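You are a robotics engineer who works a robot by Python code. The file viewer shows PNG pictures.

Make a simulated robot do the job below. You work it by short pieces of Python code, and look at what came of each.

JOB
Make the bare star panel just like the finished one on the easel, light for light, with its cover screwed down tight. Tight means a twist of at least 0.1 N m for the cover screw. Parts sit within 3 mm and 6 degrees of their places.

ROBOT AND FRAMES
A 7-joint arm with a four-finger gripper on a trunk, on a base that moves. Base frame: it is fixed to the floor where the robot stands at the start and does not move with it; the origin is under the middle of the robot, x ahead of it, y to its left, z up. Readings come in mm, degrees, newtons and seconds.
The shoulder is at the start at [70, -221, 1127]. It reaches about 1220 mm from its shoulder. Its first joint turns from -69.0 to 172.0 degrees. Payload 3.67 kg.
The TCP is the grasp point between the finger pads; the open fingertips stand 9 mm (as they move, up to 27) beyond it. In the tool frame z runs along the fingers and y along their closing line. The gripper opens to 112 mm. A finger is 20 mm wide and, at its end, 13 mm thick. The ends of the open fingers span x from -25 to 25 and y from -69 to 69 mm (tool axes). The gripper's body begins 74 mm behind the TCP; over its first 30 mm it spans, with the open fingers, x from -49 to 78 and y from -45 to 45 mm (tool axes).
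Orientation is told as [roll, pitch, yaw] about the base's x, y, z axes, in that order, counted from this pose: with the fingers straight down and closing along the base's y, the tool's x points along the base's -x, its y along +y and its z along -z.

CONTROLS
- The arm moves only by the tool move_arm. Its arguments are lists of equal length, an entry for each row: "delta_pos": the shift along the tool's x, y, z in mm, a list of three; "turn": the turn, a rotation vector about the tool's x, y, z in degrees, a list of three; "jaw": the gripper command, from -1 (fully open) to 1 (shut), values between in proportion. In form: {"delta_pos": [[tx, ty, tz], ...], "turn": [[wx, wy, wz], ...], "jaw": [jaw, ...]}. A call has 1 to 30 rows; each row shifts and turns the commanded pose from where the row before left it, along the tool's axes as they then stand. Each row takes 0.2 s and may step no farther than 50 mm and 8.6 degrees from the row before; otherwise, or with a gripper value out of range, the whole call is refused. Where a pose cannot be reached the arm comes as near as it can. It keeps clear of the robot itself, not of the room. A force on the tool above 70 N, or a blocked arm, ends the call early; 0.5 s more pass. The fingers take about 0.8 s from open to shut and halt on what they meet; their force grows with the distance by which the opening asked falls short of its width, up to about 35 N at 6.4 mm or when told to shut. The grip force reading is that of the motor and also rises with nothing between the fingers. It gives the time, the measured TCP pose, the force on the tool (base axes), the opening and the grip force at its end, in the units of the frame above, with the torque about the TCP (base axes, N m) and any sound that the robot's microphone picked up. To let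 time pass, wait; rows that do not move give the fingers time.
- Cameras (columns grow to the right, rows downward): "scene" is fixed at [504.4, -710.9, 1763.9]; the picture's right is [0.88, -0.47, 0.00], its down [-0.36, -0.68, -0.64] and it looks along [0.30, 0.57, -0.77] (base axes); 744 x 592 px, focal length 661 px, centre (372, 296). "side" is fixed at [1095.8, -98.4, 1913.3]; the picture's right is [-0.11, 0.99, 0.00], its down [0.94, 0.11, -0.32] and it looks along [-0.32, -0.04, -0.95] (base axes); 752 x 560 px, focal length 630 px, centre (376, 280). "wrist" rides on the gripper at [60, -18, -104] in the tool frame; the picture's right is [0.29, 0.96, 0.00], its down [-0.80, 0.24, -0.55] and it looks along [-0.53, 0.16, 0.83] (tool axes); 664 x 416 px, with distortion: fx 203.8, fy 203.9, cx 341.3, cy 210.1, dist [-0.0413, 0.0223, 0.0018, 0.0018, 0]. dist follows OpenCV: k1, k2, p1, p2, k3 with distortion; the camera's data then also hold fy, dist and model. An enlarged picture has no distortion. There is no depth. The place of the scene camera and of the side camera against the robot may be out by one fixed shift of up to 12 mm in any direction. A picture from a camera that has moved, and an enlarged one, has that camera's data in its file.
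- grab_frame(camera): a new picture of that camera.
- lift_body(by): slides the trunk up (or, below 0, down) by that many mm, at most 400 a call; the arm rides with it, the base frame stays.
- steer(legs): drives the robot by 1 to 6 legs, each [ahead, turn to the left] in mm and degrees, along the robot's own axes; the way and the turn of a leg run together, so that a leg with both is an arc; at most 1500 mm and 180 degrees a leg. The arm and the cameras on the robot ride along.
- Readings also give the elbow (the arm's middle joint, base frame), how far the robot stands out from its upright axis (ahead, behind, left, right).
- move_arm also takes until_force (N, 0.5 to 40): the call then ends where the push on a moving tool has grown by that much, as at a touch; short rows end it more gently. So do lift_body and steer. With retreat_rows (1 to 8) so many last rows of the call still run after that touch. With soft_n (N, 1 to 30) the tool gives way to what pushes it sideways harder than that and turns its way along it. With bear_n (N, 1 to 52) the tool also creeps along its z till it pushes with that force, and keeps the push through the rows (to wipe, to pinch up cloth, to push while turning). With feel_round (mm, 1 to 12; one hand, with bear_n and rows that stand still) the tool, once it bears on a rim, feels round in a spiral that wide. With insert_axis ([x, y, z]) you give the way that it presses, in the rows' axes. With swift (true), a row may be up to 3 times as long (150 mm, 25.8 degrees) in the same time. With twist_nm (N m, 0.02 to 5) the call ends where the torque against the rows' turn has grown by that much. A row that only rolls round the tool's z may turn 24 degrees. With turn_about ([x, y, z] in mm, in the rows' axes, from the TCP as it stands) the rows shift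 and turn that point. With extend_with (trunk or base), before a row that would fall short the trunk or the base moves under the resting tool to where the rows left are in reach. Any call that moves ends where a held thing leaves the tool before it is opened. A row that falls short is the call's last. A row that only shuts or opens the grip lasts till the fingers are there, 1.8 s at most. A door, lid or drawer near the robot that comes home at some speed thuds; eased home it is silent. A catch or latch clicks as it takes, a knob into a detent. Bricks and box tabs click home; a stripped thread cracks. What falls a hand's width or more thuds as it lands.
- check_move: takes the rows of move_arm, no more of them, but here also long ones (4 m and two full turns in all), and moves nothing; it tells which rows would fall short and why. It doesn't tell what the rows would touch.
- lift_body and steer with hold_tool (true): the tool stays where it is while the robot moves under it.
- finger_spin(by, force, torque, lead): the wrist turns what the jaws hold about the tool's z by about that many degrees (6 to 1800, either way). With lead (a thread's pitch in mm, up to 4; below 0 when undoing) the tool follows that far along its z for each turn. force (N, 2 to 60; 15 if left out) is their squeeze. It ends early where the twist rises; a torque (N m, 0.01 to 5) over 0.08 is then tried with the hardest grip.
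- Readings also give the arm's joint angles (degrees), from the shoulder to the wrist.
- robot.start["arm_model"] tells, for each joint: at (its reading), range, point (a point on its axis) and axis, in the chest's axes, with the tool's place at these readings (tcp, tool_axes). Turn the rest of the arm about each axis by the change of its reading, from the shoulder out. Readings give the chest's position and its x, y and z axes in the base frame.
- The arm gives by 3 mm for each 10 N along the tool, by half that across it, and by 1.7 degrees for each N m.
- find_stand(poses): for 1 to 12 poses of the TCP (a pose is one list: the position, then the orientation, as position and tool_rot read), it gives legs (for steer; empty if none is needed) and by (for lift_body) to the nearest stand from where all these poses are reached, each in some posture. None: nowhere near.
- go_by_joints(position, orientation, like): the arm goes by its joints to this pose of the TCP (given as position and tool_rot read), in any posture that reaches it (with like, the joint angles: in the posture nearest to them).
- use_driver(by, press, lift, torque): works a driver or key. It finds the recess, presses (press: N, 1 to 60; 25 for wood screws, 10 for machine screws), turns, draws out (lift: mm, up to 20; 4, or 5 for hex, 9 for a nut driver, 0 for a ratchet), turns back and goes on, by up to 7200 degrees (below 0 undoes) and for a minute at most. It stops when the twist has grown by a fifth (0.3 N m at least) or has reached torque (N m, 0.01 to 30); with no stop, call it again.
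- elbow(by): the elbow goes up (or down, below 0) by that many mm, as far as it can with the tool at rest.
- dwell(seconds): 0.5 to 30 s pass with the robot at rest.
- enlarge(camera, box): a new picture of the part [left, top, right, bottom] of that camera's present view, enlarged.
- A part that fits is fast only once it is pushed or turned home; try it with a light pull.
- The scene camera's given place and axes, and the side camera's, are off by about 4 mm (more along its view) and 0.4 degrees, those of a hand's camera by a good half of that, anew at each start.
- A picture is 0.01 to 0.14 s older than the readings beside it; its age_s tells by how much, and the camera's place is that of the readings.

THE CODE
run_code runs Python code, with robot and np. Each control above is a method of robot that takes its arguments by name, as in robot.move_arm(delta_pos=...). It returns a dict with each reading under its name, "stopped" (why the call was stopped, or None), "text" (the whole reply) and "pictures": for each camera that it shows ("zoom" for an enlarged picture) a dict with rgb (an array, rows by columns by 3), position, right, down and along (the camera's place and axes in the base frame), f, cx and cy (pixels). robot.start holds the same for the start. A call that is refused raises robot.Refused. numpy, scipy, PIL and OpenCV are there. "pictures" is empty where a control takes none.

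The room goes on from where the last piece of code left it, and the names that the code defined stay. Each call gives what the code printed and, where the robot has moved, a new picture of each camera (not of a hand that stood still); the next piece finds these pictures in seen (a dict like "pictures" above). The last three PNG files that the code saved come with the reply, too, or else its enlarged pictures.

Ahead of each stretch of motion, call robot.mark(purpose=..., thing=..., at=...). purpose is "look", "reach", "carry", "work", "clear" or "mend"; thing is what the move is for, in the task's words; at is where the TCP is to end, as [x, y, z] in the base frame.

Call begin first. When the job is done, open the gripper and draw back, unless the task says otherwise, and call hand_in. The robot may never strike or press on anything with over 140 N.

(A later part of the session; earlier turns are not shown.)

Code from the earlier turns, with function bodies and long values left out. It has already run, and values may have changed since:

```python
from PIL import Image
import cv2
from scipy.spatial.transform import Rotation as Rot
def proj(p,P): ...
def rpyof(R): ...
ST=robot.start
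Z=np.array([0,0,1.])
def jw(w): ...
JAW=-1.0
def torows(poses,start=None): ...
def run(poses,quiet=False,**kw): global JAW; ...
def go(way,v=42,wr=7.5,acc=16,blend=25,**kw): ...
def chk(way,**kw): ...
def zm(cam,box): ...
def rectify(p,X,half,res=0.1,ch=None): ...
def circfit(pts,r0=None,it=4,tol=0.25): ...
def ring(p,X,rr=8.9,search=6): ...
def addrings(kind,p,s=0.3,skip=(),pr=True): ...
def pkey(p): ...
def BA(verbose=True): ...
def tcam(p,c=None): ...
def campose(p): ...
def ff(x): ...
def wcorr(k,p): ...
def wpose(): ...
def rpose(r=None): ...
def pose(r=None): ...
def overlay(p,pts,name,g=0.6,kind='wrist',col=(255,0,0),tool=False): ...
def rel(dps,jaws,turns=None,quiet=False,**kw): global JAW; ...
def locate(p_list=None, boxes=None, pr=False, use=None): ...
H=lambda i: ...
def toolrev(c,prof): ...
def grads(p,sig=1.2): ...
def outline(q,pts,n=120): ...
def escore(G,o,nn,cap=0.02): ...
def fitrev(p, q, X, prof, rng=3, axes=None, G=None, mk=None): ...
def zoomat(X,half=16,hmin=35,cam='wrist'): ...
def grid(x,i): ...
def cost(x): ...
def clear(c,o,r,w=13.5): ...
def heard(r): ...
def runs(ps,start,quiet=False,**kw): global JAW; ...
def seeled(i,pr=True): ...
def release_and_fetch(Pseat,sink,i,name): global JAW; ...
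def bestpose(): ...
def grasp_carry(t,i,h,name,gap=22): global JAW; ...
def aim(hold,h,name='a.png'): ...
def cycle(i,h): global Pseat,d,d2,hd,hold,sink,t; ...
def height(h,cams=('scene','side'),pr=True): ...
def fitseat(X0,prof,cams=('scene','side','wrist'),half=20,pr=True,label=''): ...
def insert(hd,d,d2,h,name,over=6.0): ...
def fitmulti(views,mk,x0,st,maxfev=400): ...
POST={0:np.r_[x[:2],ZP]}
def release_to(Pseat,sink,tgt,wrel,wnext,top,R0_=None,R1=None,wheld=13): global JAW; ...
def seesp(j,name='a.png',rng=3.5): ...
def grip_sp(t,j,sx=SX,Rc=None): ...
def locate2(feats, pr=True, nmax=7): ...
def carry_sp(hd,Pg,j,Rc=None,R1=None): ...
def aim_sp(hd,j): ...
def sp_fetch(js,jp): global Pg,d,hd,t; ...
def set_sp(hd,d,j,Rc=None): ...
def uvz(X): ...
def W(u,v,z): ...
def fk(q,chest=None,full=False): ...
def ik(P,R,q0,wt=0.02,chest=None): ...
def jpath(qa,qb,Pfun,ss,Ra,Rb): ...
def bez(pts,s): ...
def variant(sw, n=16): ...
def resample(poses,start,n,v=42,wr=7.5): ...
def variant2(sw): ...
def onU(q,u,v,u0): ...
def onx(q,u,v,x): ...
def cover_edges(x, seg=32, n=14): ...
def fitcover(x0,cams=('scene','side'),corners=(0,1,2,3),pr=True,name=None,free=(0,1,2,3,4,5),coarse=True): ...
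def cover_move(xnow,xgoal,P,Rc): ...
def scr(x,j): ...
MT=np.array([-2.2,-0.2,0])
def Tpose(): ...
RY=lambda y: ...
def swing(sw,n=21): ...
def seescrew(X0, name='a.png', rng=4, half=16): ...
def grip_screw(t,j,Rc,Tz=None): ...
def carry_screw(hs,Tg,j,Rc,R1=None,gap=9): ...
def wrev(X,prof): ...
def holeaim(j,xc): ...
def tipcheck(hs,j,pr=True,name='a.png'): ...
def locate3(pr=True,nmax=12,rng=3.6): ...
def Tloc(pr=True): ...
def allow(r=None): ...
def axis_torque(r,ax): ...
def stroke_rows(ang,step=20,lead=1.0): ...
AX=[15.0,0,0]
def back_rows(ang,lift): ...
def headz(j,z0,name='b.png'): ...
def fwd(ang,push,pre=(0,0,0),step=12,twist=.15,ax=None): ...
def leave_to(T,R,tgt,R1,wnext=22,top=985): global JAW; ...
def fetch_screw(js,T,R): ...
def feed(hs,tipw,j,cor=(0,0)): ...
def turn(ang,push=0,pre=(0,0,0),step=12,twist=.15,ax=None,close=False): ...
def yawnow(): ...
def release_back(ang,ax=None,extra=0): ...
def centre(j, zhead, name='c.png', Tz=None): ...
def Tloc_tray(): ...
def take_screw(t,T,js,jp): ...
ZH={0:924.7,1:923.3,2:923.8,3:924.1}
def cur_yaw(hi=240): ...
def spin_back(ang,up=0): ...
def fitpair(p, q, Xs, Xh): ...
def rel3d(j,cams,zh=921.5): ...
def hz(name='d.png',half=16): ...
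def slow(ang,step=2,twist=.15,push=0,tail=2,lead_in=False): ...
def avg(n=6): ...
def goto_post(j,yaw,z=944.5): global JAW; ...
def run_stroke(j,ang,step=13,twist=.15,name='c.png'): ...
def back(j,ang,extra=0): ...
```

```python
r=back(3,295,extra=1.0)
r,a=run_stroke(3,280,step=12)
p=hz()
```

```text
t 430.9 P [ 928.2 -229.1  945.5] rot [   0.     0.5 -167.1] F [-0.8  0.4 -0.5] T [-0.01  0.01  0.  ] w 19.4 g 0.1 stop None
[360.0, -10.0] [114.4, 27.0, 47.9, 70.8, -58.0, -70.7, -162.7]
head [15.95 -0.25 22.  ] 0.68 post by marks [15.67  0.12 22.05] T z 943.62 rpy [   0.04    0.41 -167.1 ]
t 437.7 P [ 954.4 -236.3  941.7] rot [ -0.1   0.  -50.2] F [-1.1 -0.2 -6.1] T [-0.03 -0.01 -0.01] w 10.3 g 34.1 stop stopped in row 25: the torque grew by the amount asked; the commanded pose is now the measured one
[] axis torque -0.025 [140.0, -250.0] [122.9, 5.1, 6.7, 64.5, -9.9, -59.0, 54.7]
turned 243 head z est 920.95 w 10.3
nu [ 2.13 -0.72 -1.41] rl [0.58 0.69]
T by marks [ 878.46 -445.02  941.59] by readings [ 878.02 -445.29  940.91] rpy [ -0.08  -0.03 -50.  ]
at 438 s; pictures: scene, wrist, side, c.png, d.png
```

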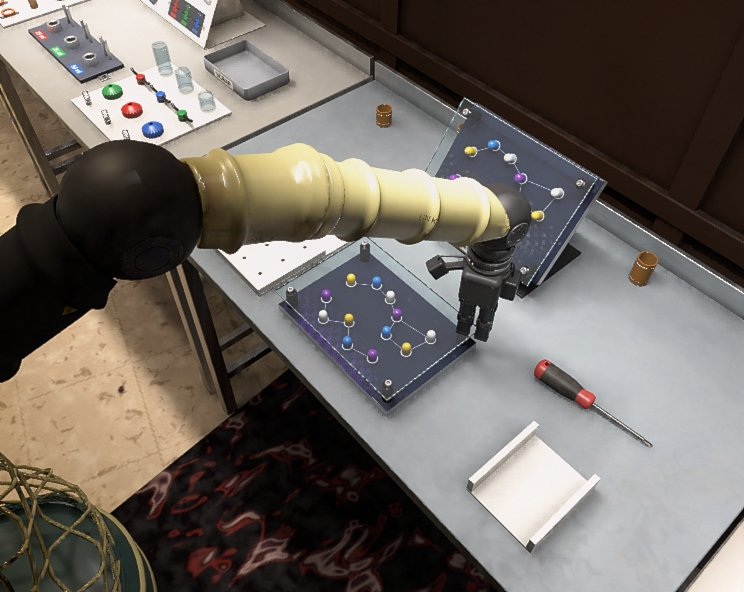

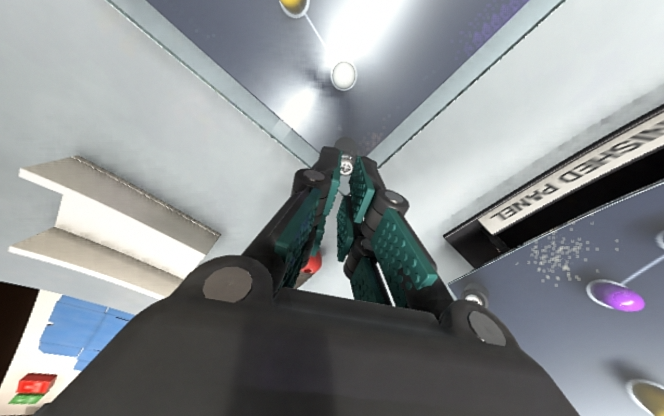

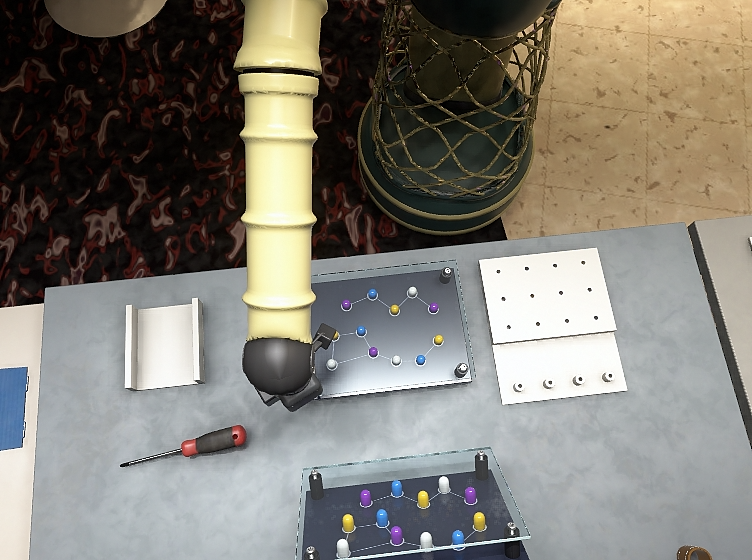

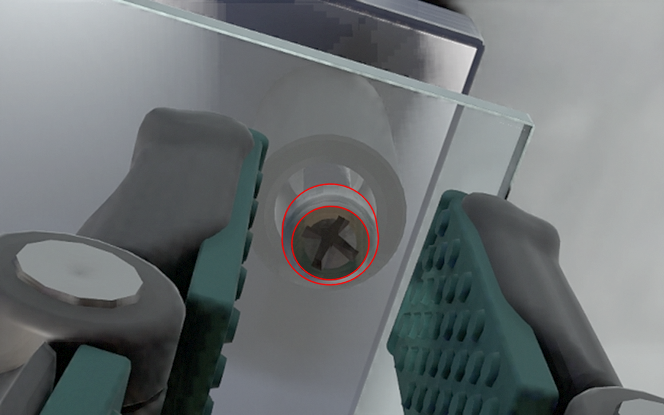

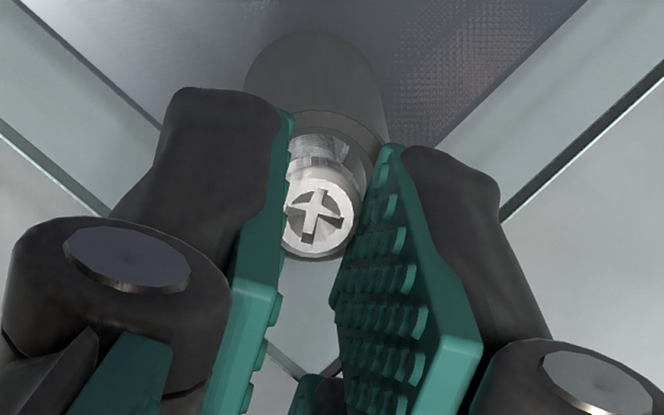

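```python
def finish(j,n=5,a=4):
    yaw=rpyof(rpose()[1])[2]
    robot.mark(purpose='work',thing='cover screw',at=(np.r_[POST[j][:2],941.5]-RY(yaw-n*a)@np.array([15,0,0])).tolist())
    out=[]
    for i in range(n):
        push=float(np.clip((1.0-ST['wrist_force'][2])*.37,0,3.2)) if i==0 else 0
        r=slow(a,a,None,push=push,tail=0,lead_in=(push>1))
        out.append((axis_torque(r,AX),r['gripper_width']))
        if r['stopped'] or r['gripper_width']<9.8: break
        if max(o[0] for o in out)>=.15 and len(out)>=2 and out[-1][1]>=10.7: break
    return out
print(finish(3))
p=hz()
```

```text
t 438.4 P [ 954.2 -237.3  942.8] rot [ -0.2   0.  -53.9] F [-4.3  0.4  0.9] T [0.02 0.04 0.07] w 10.3 g 35.0 stop None
[] turned 3.7 axis torque 0.021 [140.0, -250.0]
t 438.9 P [ 953.  -238.   942.8] rot [ -0.2  -0.1 -57.8] F [-3.9 -0.8  0. ] T [-0.02  0.07  0.11] w 10.3 g 35.5 stop None
[] turned 3.9 axis torque 0.054 [140.0, -260.0]
t 439.3 P [ 952.4 -238.5  943.3] rot [ -0.2   0.2 -61.5] F [-4.5  0.3 -0.6] T [-0.02  0.11  0.14] w 10.3 g 34.2 stop None
[] turned 3.7 axis torque 0.083 [140.0, -260.0]
t 439.9 P [ 951.5 -238.9  943.5] rot [ -0.2   0.  -65.7] F [-4.9 -1.7  0.2] T [0.02 0.06 0.08] w 11.3 g 34.5 stop None
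[] turned 4.2 axis torque 0.003 [130.0, -270.0]
t 440.4 P [ 951.2 -238.8  941.1] rot [ -0.3   0.  -69.5] F [-6.  -2.5 -0.3] T [0.01 0.06 0.17] w 11.3 g 35.1 stop None
[] turned 3.8 axis torque 0.073 [130.0, -270.0]
[(0.02141983063269709, 10.3), (0.054103269604385745, 10.3), (0.08282740763360535, 10.3), (0.0025182430228645053, 11.3), (0.07256672617041418, 11.3)]
nu [ 1.67 -1.04 -1.05] rrlls [0.55 0.56 0.7  0.71 0.34]
T by marks [ 873.43 -447.5   941.72] by readings [ 873.85 -447.08  940.92] rpy [ -0.27   0.17 -69.53]
at 440 s; pictures: scene, wrist, side, d.png
```

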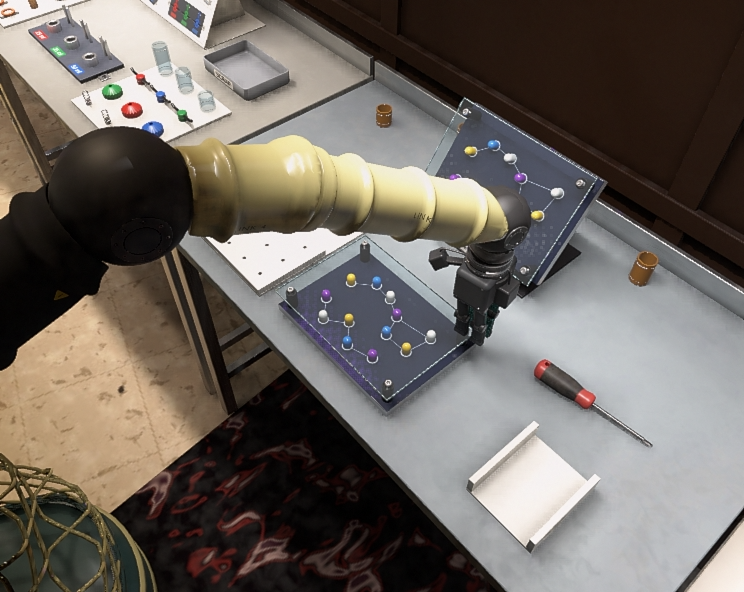

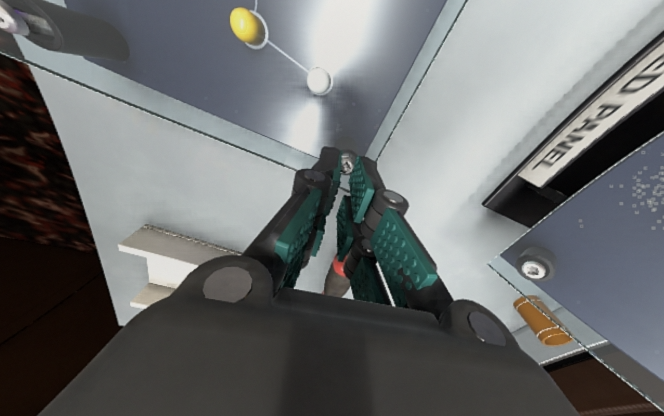

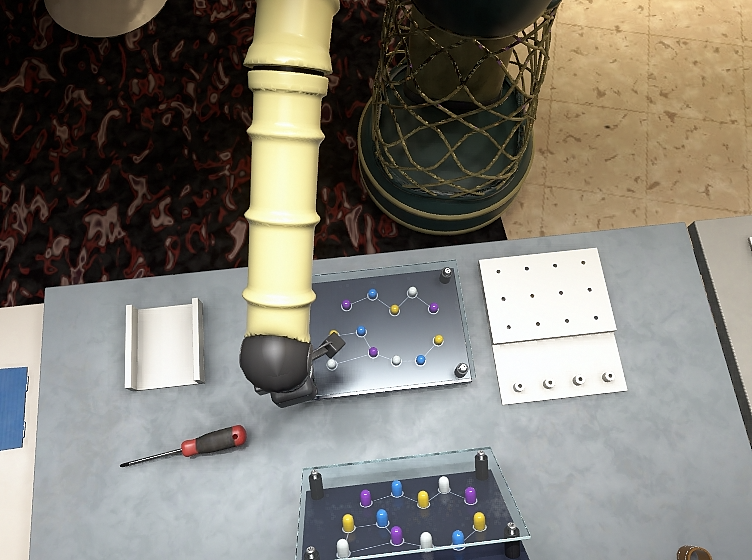

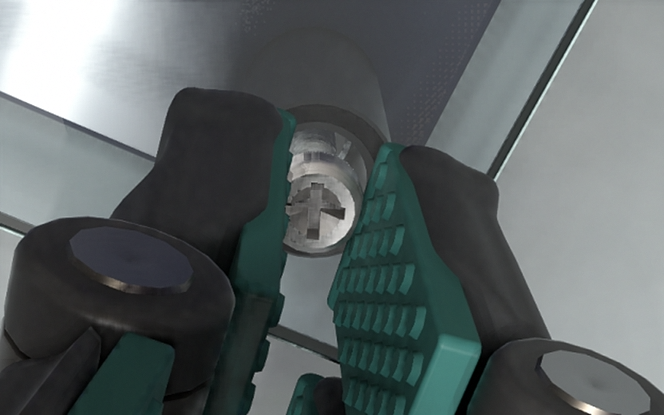

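```python
robot.mark(purpose='work',thing='cover screw',at=(np.r_[POST[3][:2],941.5]-RY(-85)@np.array([15,0,0])).tolist())
print('start',ST['wrist_force'],ST['torque'])
r=slow(20,4,.22,push=0.3,tail=1)
print(r['text'])
p=hz()
```

```text
start [-6.0, -2.5, -0.3] [0.01, 0.06, 0.17]
t 441.7 P [ 945.4 -239.5  942. ] rot [ -0.2  -0.1 -89.9] F [-2.4 -1.8 -0.1] T [-0.03  0.03  0.08] w 10.4 g 34.6 stop None
[] turned 20.4 axis torque 0.044 [110.0, -290.0]
time_s: 441.7
position: [945.4, -239.5, 942.0]
tool_rot: [-0.2, -0.1, -89.9]
wrist_force: [-2.4, -1.8, -0.1]
torque: [-0.03, 0.03, 0.08]
gripper_width: 10.4
grasp_force: 34.6
joint angles: [124.2, 0.3, -1.9, 66.6, 1.5, -57.7, 87.8]
elbow: [521.4, -227.5, 1387.7]
joints allow a turn about the tool's z of: [110.0, -290.0]
trunk travel left (down, up): [-573.0, 267.0]
robot x, y, heading: [-1.0, -0.4, 0.2]
stands out: [999.0, 280.0, 300.0, 300.0]
chest position: [0.0, 0.4, 1129.6]
chest axes: [[1.0, 0.0, -0.0004], [0.0, 1.0, 0.0003], [0.0004, -0.0003, 1.0]]
nu [ 2.19 -0.79 -0.9 ] rrlls [0.57 0.58 0.63 0.65 0.46]
T by marks [ 867.54 -446.87  941.43] by readings [ 867.81 -446.15  941.21] rpy [ -0.2   -0.08 -89.88]
at 442 s; pictures: scene, wrist, side, d.png
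```

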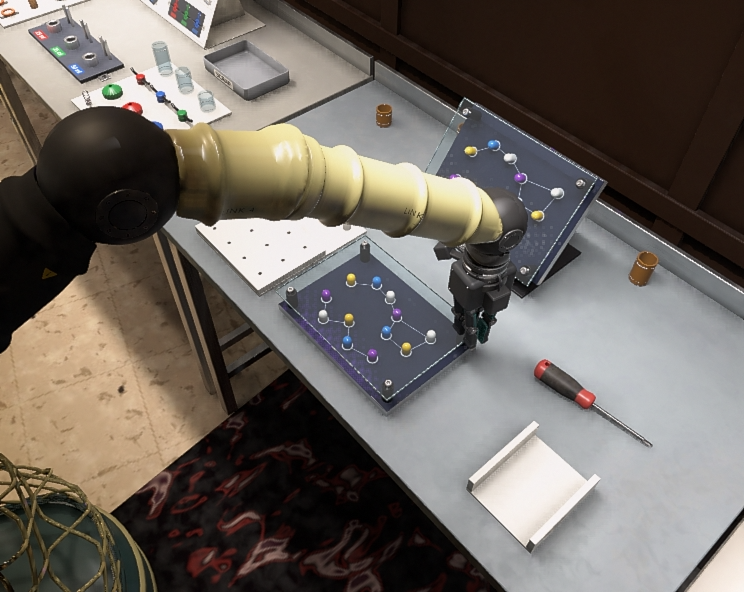

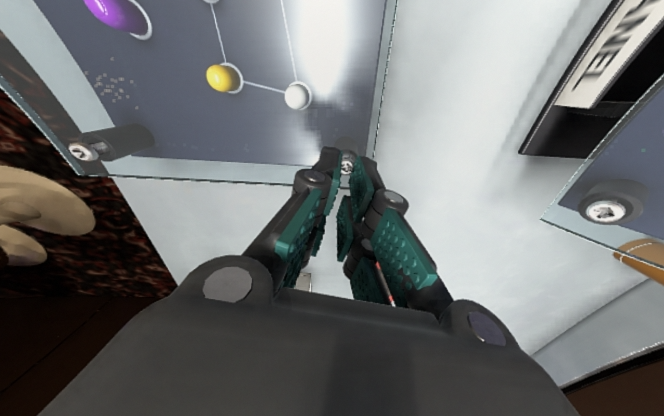

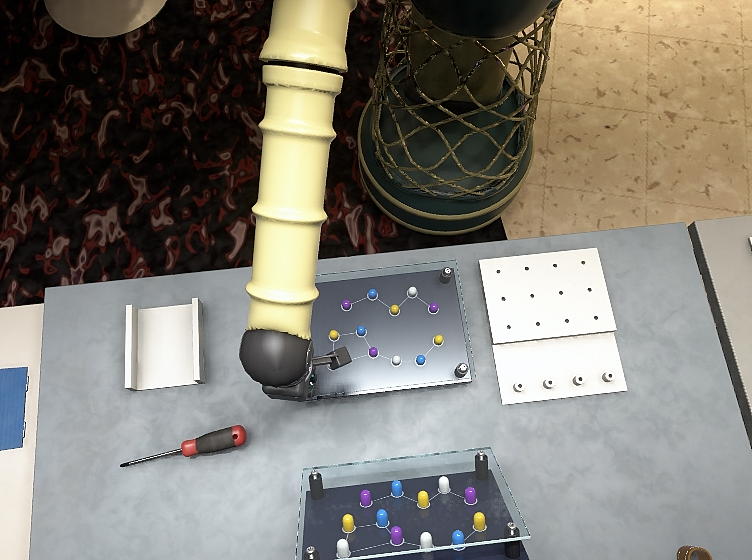

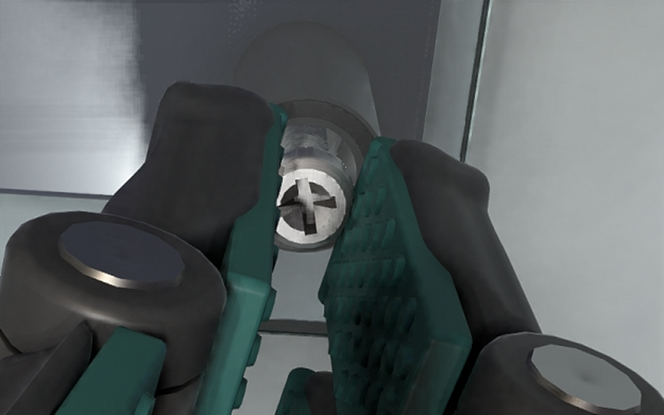

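```python
robot.mark(purpose='work',thing='cover screw',at=(np.r_[POST[3][:2],941.5]-RY(-100)@np.array([15,0,0])).tolist())
print('start',ST['wrist_force'],ST['torque'])
r=slow(15,3,.15,push=0.0,tail=1)
print(r['text'])
p=hz()
```

```text
start [-2.4, -1.8, -0.1] [-0.03, 0.03, 0.08]
t 444.1 P [ 940.8 -241.   942.5] rot [  -0.1    0.  -105.2] F [-3.6 -3.9 -1. ] T [-0.09  0.05  0.08] w 10.4 g 34.7 stop None
[] turned 15.3 axis torque 0.043 [90.0, -310.0]
time_s: 444.1
position: [940.8, -241.0, 942.5]
tool_rot: [-0.1, 0.0, -105.2]
wrist_force: [-3.6, -3.9, -1.0]
torque: [-0.09, 0.05, 0.08]
gripper_width: 10.4
grasp_force: 34.7
joint angles: [124.5, -1.2, -4.1, 67.5, 4.7, -57.3, 101.4]
elbow: [520.9, -211.7, 1388.2]
joints allow a turn about the tool's z of: [90.0, -310.0]
trunk travel left (down, up): [-573.0, 267.0]
robot x, y, heading: [-1.0, -0.4, 0.2]
stands out: [996.0, 280.0, 300.0, 300.0]
chest position: [1.0, -0.1, 1128.2]
chest axes: [[1.0, -0.0001, 0.0001], [0.0001, 1.0, 0.0004], [-0.0001, -0.0004, 1.0]]
nu [ 1.15 -0.44 -2.07] rrrlrllls [0.52 0.6  0.54 0.54 0.55 0.69 0.62 0.6  0.44]
T by marks [ 863.77 -445.04  941.67] by readings [ 864.11 -445.56  941.  ] rpy [  -0.13   -0.03 -105.11]
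at 444 s; pictures: scene, wrist, side, d.png
```

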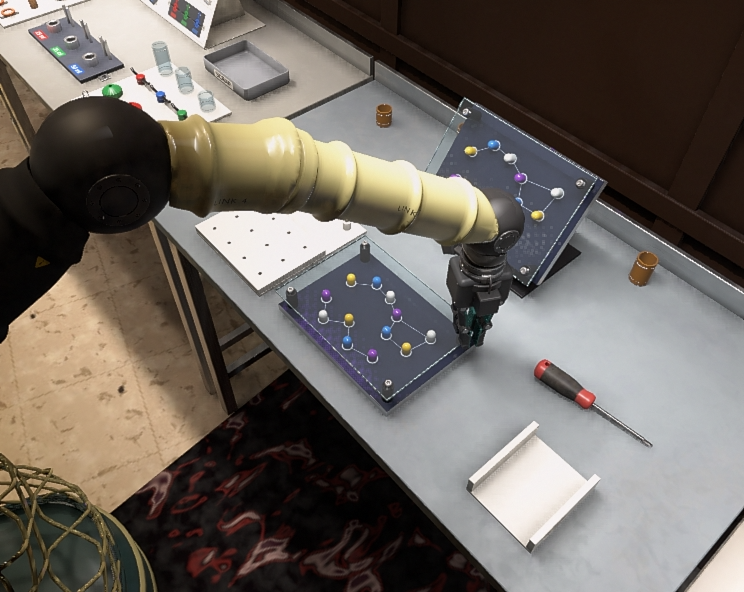

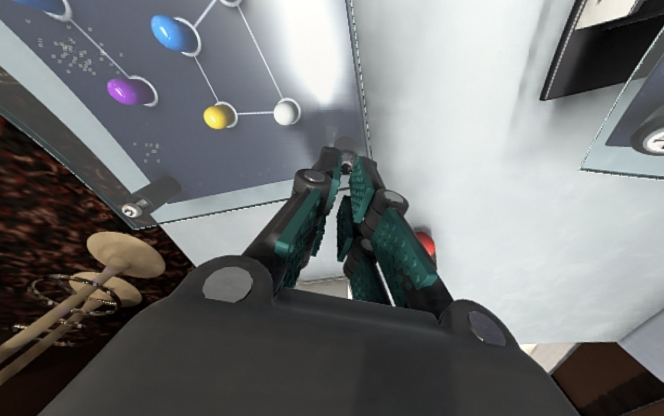

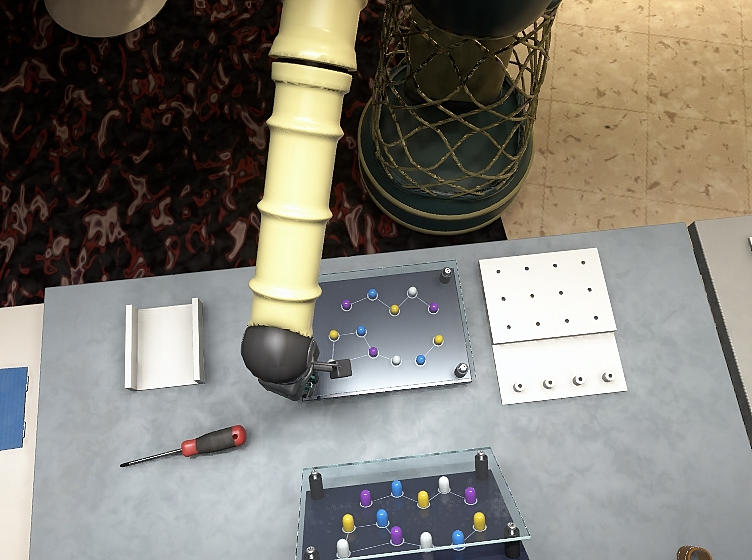

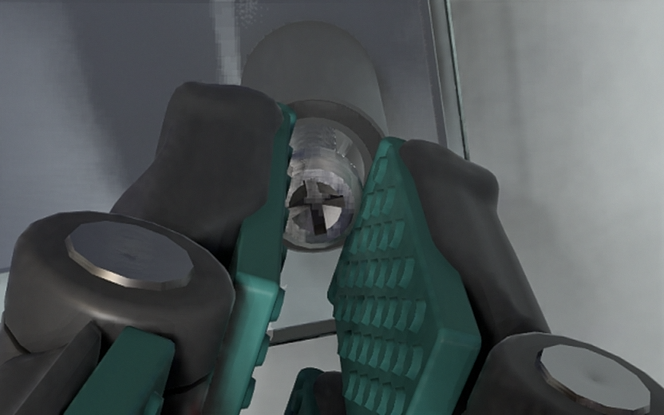

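```python
def hop(j,yaw0,yaw1,z=944.6,n=22,up=30):
    global JAW
    T,R=Tloc();A0=T+R@np.array([15.,0,0]);A1=np.r_[POST[j][:2],z]
    tgt=A1-RY(yaw1)@np.array([15.,0,0])
    robot.mark(purpose='reach',thing='cover screw',at=tgt.tolist())
    ps=[(T,R,jw(20))]
    def trap(s,a=.2):
        s=np.clip(s,0,1);v=1/(1-a)
        return v*s*s/(2*a) if s<a else (1-v*(1-s)**2/(2*a) if s>1-a else v*(s-a/2))
    Rerr=Rot.from_matrix(RY(yaw0).T@R).as_rotvec()
    for i in range(1,n+1):
        sy=trap(i/(n-1),.12);sx=trap((i-1.5)/(n-4),.25)
        h=up*min(trap(i/4.5,.3),trap((n-i)/4.5,.3))
        Ri=RY(yaw0+(yaw1-yaw0)*sy)@Rot.from_rotvec(Rerr*(1-sy)).as_matrix()
        A=A0+(A1-A0)*sx+Z*h
        ps.append((A-Ri@np.array([15.,0,0]),Ri,jw(20)))
    return ps,(T,R)
ps,st=hop(2,-105.1,210)
print([ (np.round(uvz(p[0]+p[1]@np.array([15.,0,0]))).tolist(),round(rpyof(p[1])[2])) for p in ps])
rows=torows(ps,st)
print(np.abs(rows['turn']).max(),np.linalg.norm(rows['delta_pos'],axis=1).max())
print(robot.check_move(**rows)['text'])
```

```text
nu [ 1.15 -0.43 -2.1 ] rrrlrllls [0.51 0.6  0.54 0.54 0.55 0.69 0.62 0.61 0.44]
T by marks [ 863.78 -445.04  941.7 ] by readings [ 864.11 -445.56  941.  ] rpy [  -0.13   -0.03 -105.11]
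[([871.0, -432.0, 942.0], -105), ([871.0, -432.0, 945.0], -102), ([871.0, -431.0, 954.0], -92), ([871.0, -427.0, 964.0], -75), ([871.0, -419.0, 971.0], -58), ([871.0, -407.0, 972.0], -41), ([871.0, -391.0, 972.0], -24), ([871.0, -373.0, 972.0], -7), ([871.0, -355.0, 973.0], 10), ([871.0, -337.0, 973.0], 27), ([871.0, -318.0, 973.0], 44), ([871.0, -300.0, 973.0], 61), ([871.0, -282.0, 973.0], 78), ([871.0, -264.0, 974.0], 95), ([871.0, -246.0, 974.0], 112), ([871.0, -228.0, 974.0], 129), ([871.0, -212.0, 974.0], 146), ([871.0, -200.0, 974.0], 163), ([871.0, -191.0, 974.0], -180), ([871.0, -187.0, 967.0], -164), ([871.0, -187.0, 957.0], -153), ([871.0, -187.0, 948.0], -150), ([871.0, -187.0, 945.0], -150)]
17.051343592299112 22.57080977805188
every row is in reach
at 444 s; pictures: scene, wrist, side, 2866_zoom.png, 2868_zoom.png, 2870_zoom.png
```

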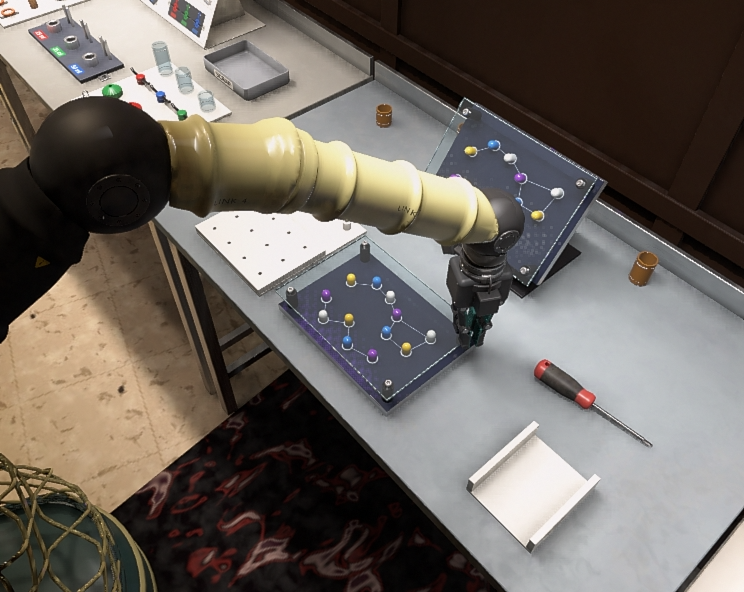

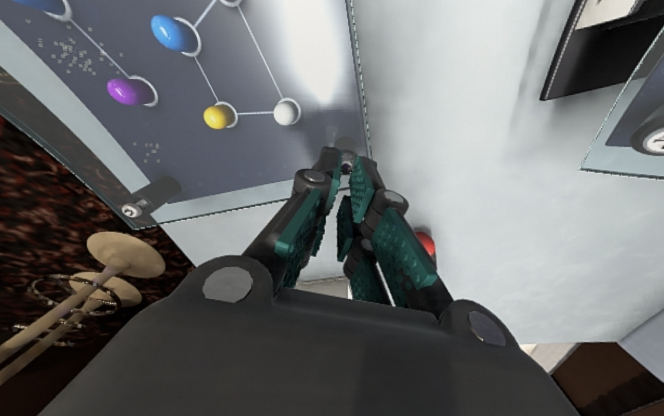

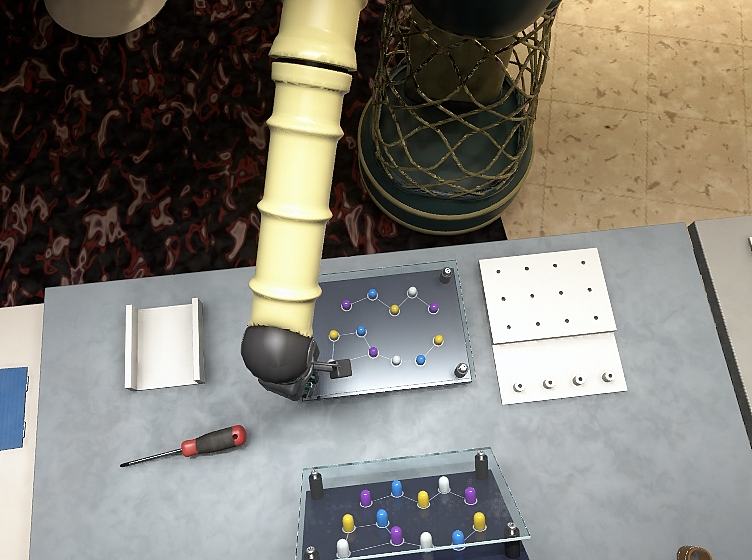

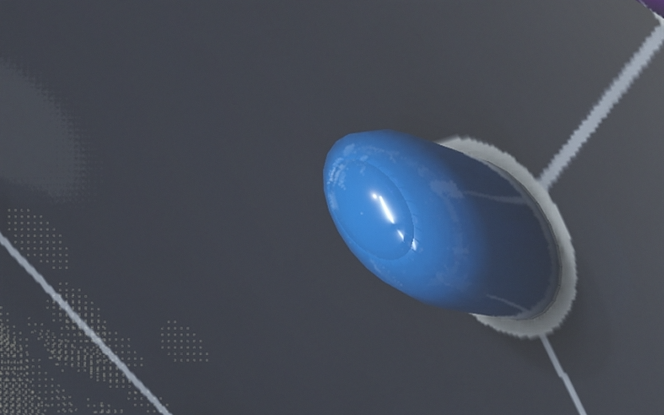

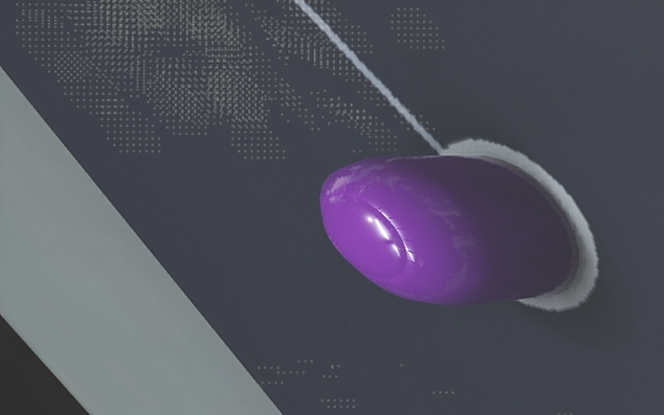

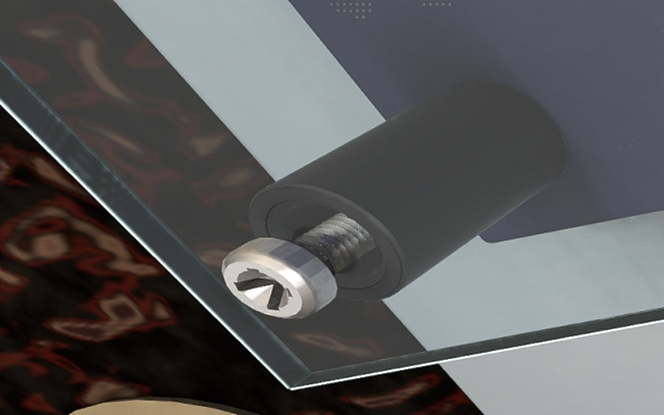

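```python
def topview(p,Xc,name=None,half=7,s=30,cam=None):
    # picture warped on the level plane through Xc; base x to the right, base y up
    g=np.arange(-half*s,half*s)/s
    X=np.stack(np.broadcast_arrays(Xc[0]+g[None,:],Xc[1]-g[:,None],Xc[2]+0*g[None,:]),-1).reshape(-1,3)
    uv=proj(p if cam is None else cam,X).reshape(len(g),len(g),2).astype(np.float32)
    im=cv2.remap(np.asarray(p['rgb']).astype(np.uint8),uv[...,0],uv[...,1],cv2.INTER_CUBIC)
    im=(255*np.clip((im/ max(np.percentile(im,99),1)),0,1)**.7).astype(np.uint8)
    if name: Image.fromarray(im).save(name)
    return im
def headview(j,name='h.png'):
    t,Tz,sc=centre(j,ZH[j],None);T,R=Tloc(False)
    p=zoomat(T+R@t,9);qt=tcam(p)
    # level plane written in tool axes
    half,s=7,30;g=np.arange(-half*s,half*s)/s
    D=np.stack(np.broadcast_arrays(g[None,:],-g[:,None],0*g[None,:]),-1).reshape(-1,3)
    uv=proj(qt,(t+MT)+D@R).reshape(len(g),len(g),2).astype(np.float32)
    im=cv2.remap(np.asarray(p['rgb']).astype(np.uint8),uv[...,0],uv[...,1],cv2.INTER_CUBIC)
    im=(255*np.clip((im/ max(np.percentile(im,99),1)),0,1)**.7).astype(np.uint8)
    Image.fromarray(im).save(name);return im
im3=headview(3,'h3.png')
ps,st=hop(2,-105.1,210,z=945.2)
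r=runs(ps,st,swift=True)
print(allow(),r['joint angles'])
t,Tz,sc=centre(2,ZH[2],'c.png')
```

```text
head [15.7   1.35 20.51] 0.49 post by marks [15.99  0.15 20.74] T z 941.46 rpy [  -0.13   -0.03 -105.11]
nu [ 1.15 -0.44 -2.07] rrrlrllls [0.52 0.6  0.53 0.55 0.54 0.68 0.62 0.6  0.45]
T by marks [ 863.77 -445.05  941.67] by readings [ 864.11 -445.56  941.  ] rpy [  -0.13   -0.03 -105.11]
t 449.7 P [876.    6.4 946.3] rot [   0.3    0.1 -149.8] F [-0.6  0.2  0.2] T [0.01 0.01 0.  ] w 20.6 g 0.2 stop None
[310.0, -10.0] [112.6, 14.0, 55.9, 74.8, -60.1, -71.0, -161.2]
head [14.25  0.5  21.48] 0.77 post by marks [16.1   0.51 21.38] T z 945.28 rpy [   0.25    0.05 -149.85]
at 450 s; pictures: scene, wrist, side, h3.png, c.png
```

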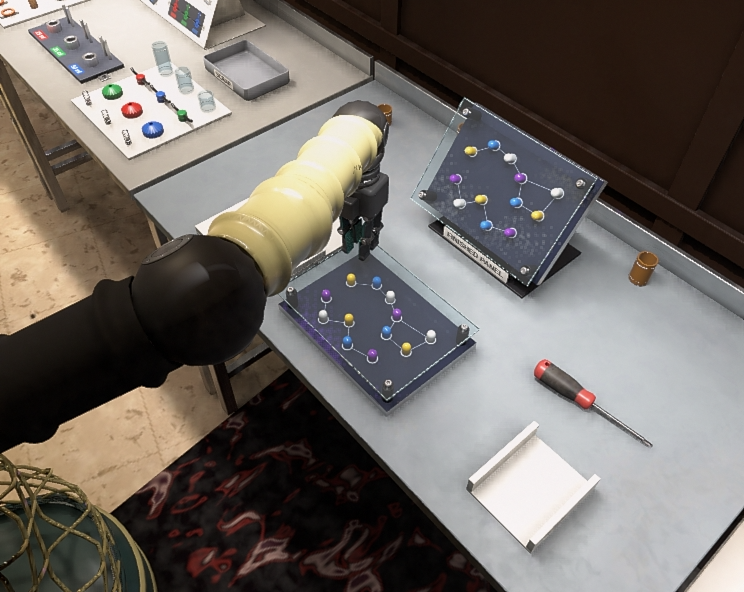

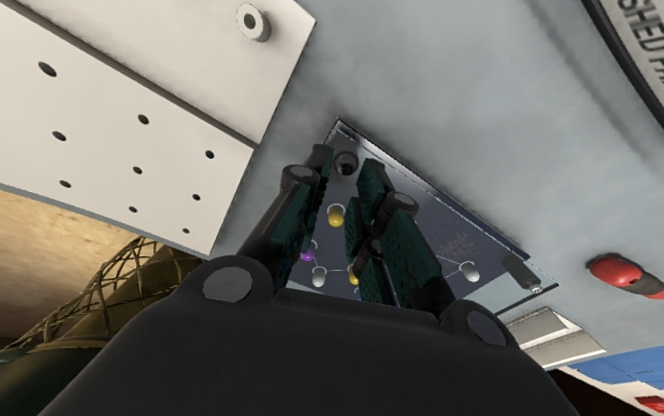

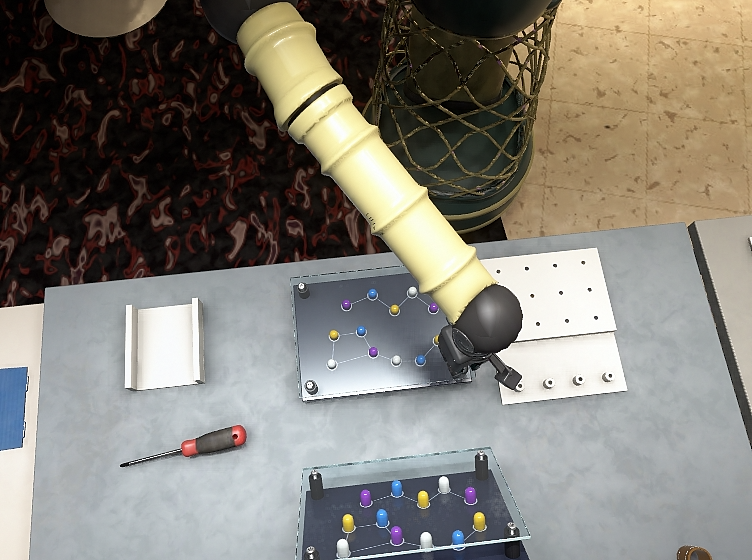

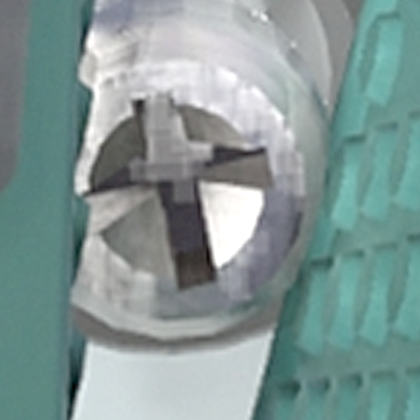

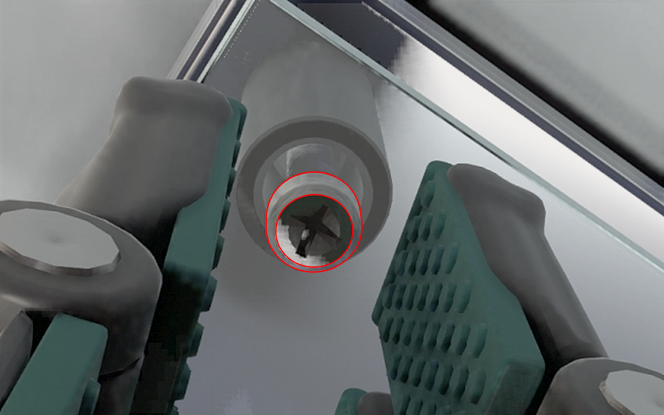

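```python
CROSS={3:13.5}
def chk_stroke(ang,step=8):
    T,R=rpose();A=T+R@np.array([15.,0,0]);n=28
    ps=[]
    for i in range(1,n+1):
        Ri=R@Rot.from_euler('z',ang*i/n,degrees=True).as_matrix();ps.append((A-Ri@np.array([15.,0,0]),Ri,jw(20)))
    print(ang,robot.check_move(**torows(ps,(T,R)))['text'])
chk_stroke(290)
```

```text
290 every row is in reach
at 450 s; pictures: scene, wrist, side
```

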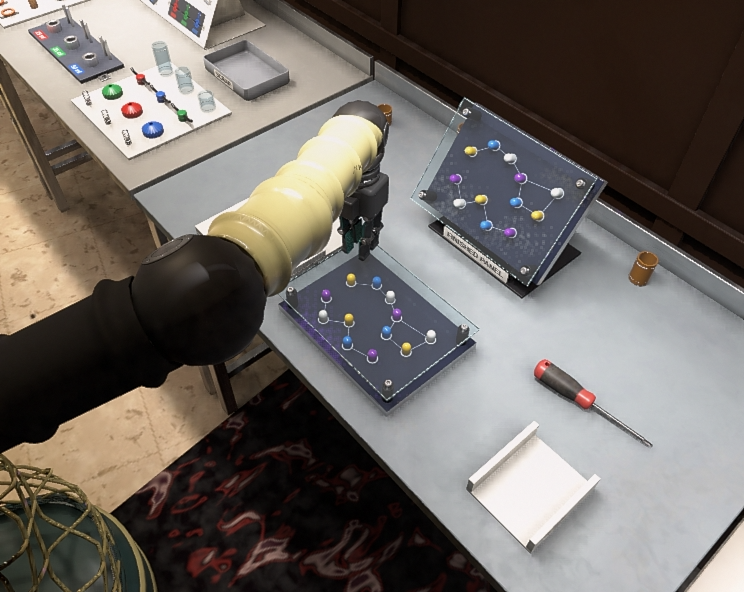

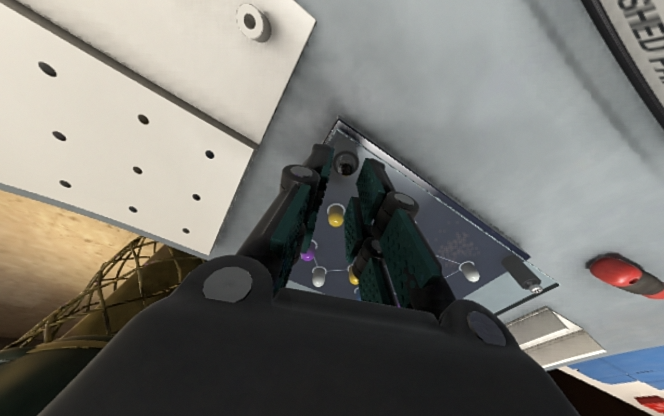

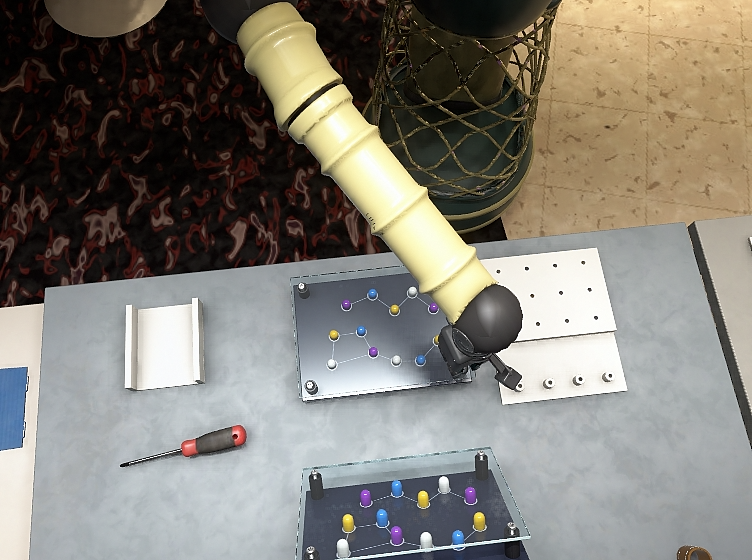

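```python
r,a=run_stroke(2,290)
if not r['stopped'] and r['gripper_width']>9.5:
    r=back(2,290,extra=.5)
    r,a=run_stroke(2,290)
p=hz()
```

```text
head [14.25  0.5  21.48] 0.77 post by marks [16.1   0.51 21.38] T z 945.28 rpy [   0.25    0.05 -149.85]
t 455.8 P [892.4  -1.2 944. ] rot [  0.2   0.1 -80.1] F [1.2 0.5 2.3] T [0.12 0.03 0.02] w 10.9 g 35.1 stop None
[] axis torque 0.039 [30.0, -300.0] [128.2, -14.1, 6.0, 72.3, 4.9, -54.6, 91.9]
turned 290 head z est 922.99 w 10.9
t 460.2 P [876.5   6.4 945.6] rot [   0.     0.1 -150. ] F [-0.4  0.3 -0.2] T [ 0.    0.   -0.01] w 20.4 g 0.0 stop None
[310.0, -10.0] [112.5, 14.3, 56.3, 74.9, -60.2, -71.0, -161.1]
head [14.8   0.3  20.79] 0.74 post by marks [16.42  0.3  20.93] T z 943.79 rpy [   0.      0.23 -149.93]
t 466.3 P [892.5  -1.  943. ] rot [  0.    0.1 -80.3] F [-3.5  0.4  0. ] T [0.03 0.04 0.09] w 10.5 g 34.9 stop None
[] axis torque 0.039 [40.0, -300.0] [128.1, -14.0, 6.0, 72.0, 4.8, -54.9, 92.4]
turned 290 head z est 922.19 w 10.5
nu [ 1.97 -1.08 -1.82] rrlrrlsrlll [0.54 0.6  0.69 0.63 0.66 0.67 0.26 0.55 0.75 0.77 0.69]
T by marks [ 869.98 -201.97  942.51] by readings [ 870.22 -202.02  941.95] rpy [  0.07   0.12 -80.31]
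at 466 s; pictures: scene, wrist, side, c.png, d.png
```

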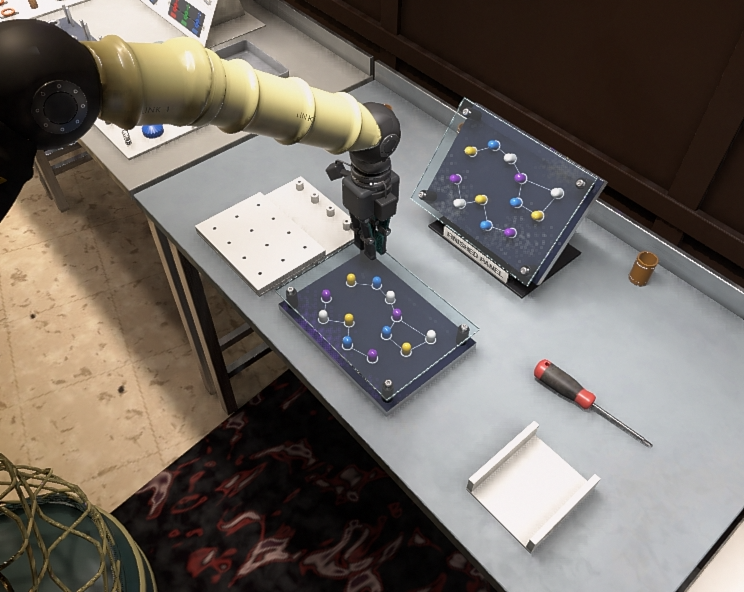

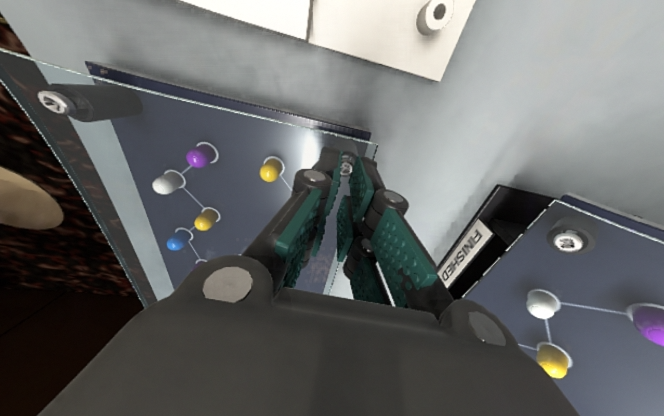

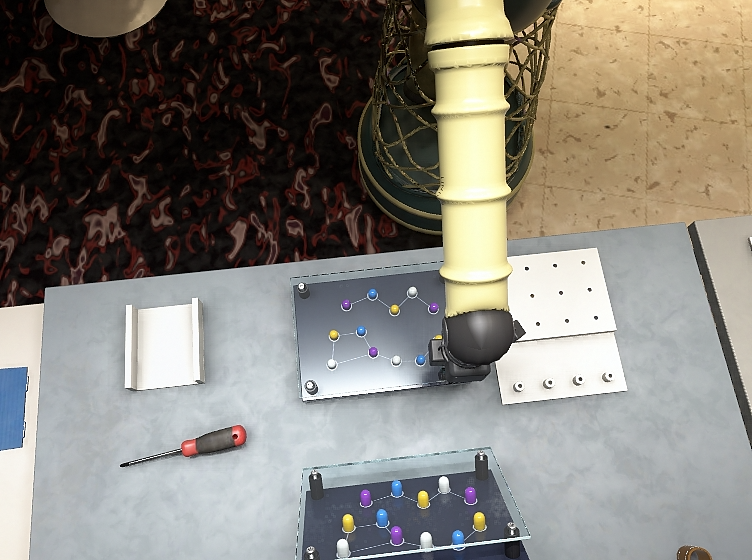

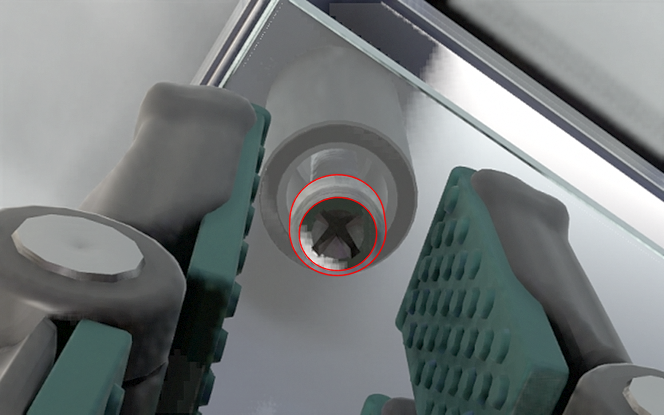

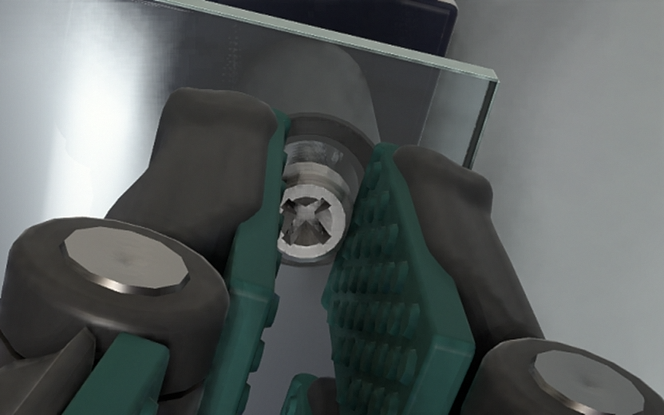

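```python
ZH[2]=921.9
r=back(2,290,extra=.9)
r,a=run_stroke(2,290)
p=hz()
```

```text
t 471.4 P [879.    4.3 942.8] rot [   0.1    0.1 -149.8] F [-1.2 -0.5  0.6] T [ 0.01 -0.02 -0.01] w 20.1 g 0.0 stop None
[310.0, -10.0] [112.6, 14.2, 55.8, 74.8, -59.8, -70.7, -161.5]
head [14.5  -0.95 20.88] 0.75 post by marks [16.37 -1.08 21.03] T z 942.78 rpy [   0.06    0.17 -149.8 ]
t 479.4 P [891.8  -1.3 941.9] rot [  0.1  -0.1 -80. ] F [-1.6 -0.3  0.4] T [-0.06  0.04 -0.03] w 10.9 g 34.8 stop None
[] axis torque -0.054 [40.0, -300.0] [128.1, -14.3, 5.8, 72.2, 4.9, -54.6, 92.1]
turned 290 head z est 921.09 w 10.9
nu [ 2.56 -0.62 -0.27] rrlrrlsrlll [0.55 0.61 0.69 0.63 0.65 0.69 0.26 0.56 0.74 0.77 0.7 ]
T by marks [ 870.12 -202.07  941.53] by readings [ 869.48 -201.61  941.42] rpy [  0.15  -0.09 -80.05]
at 479 s; pictures: scene, wrist, side, c.png, d.png
```

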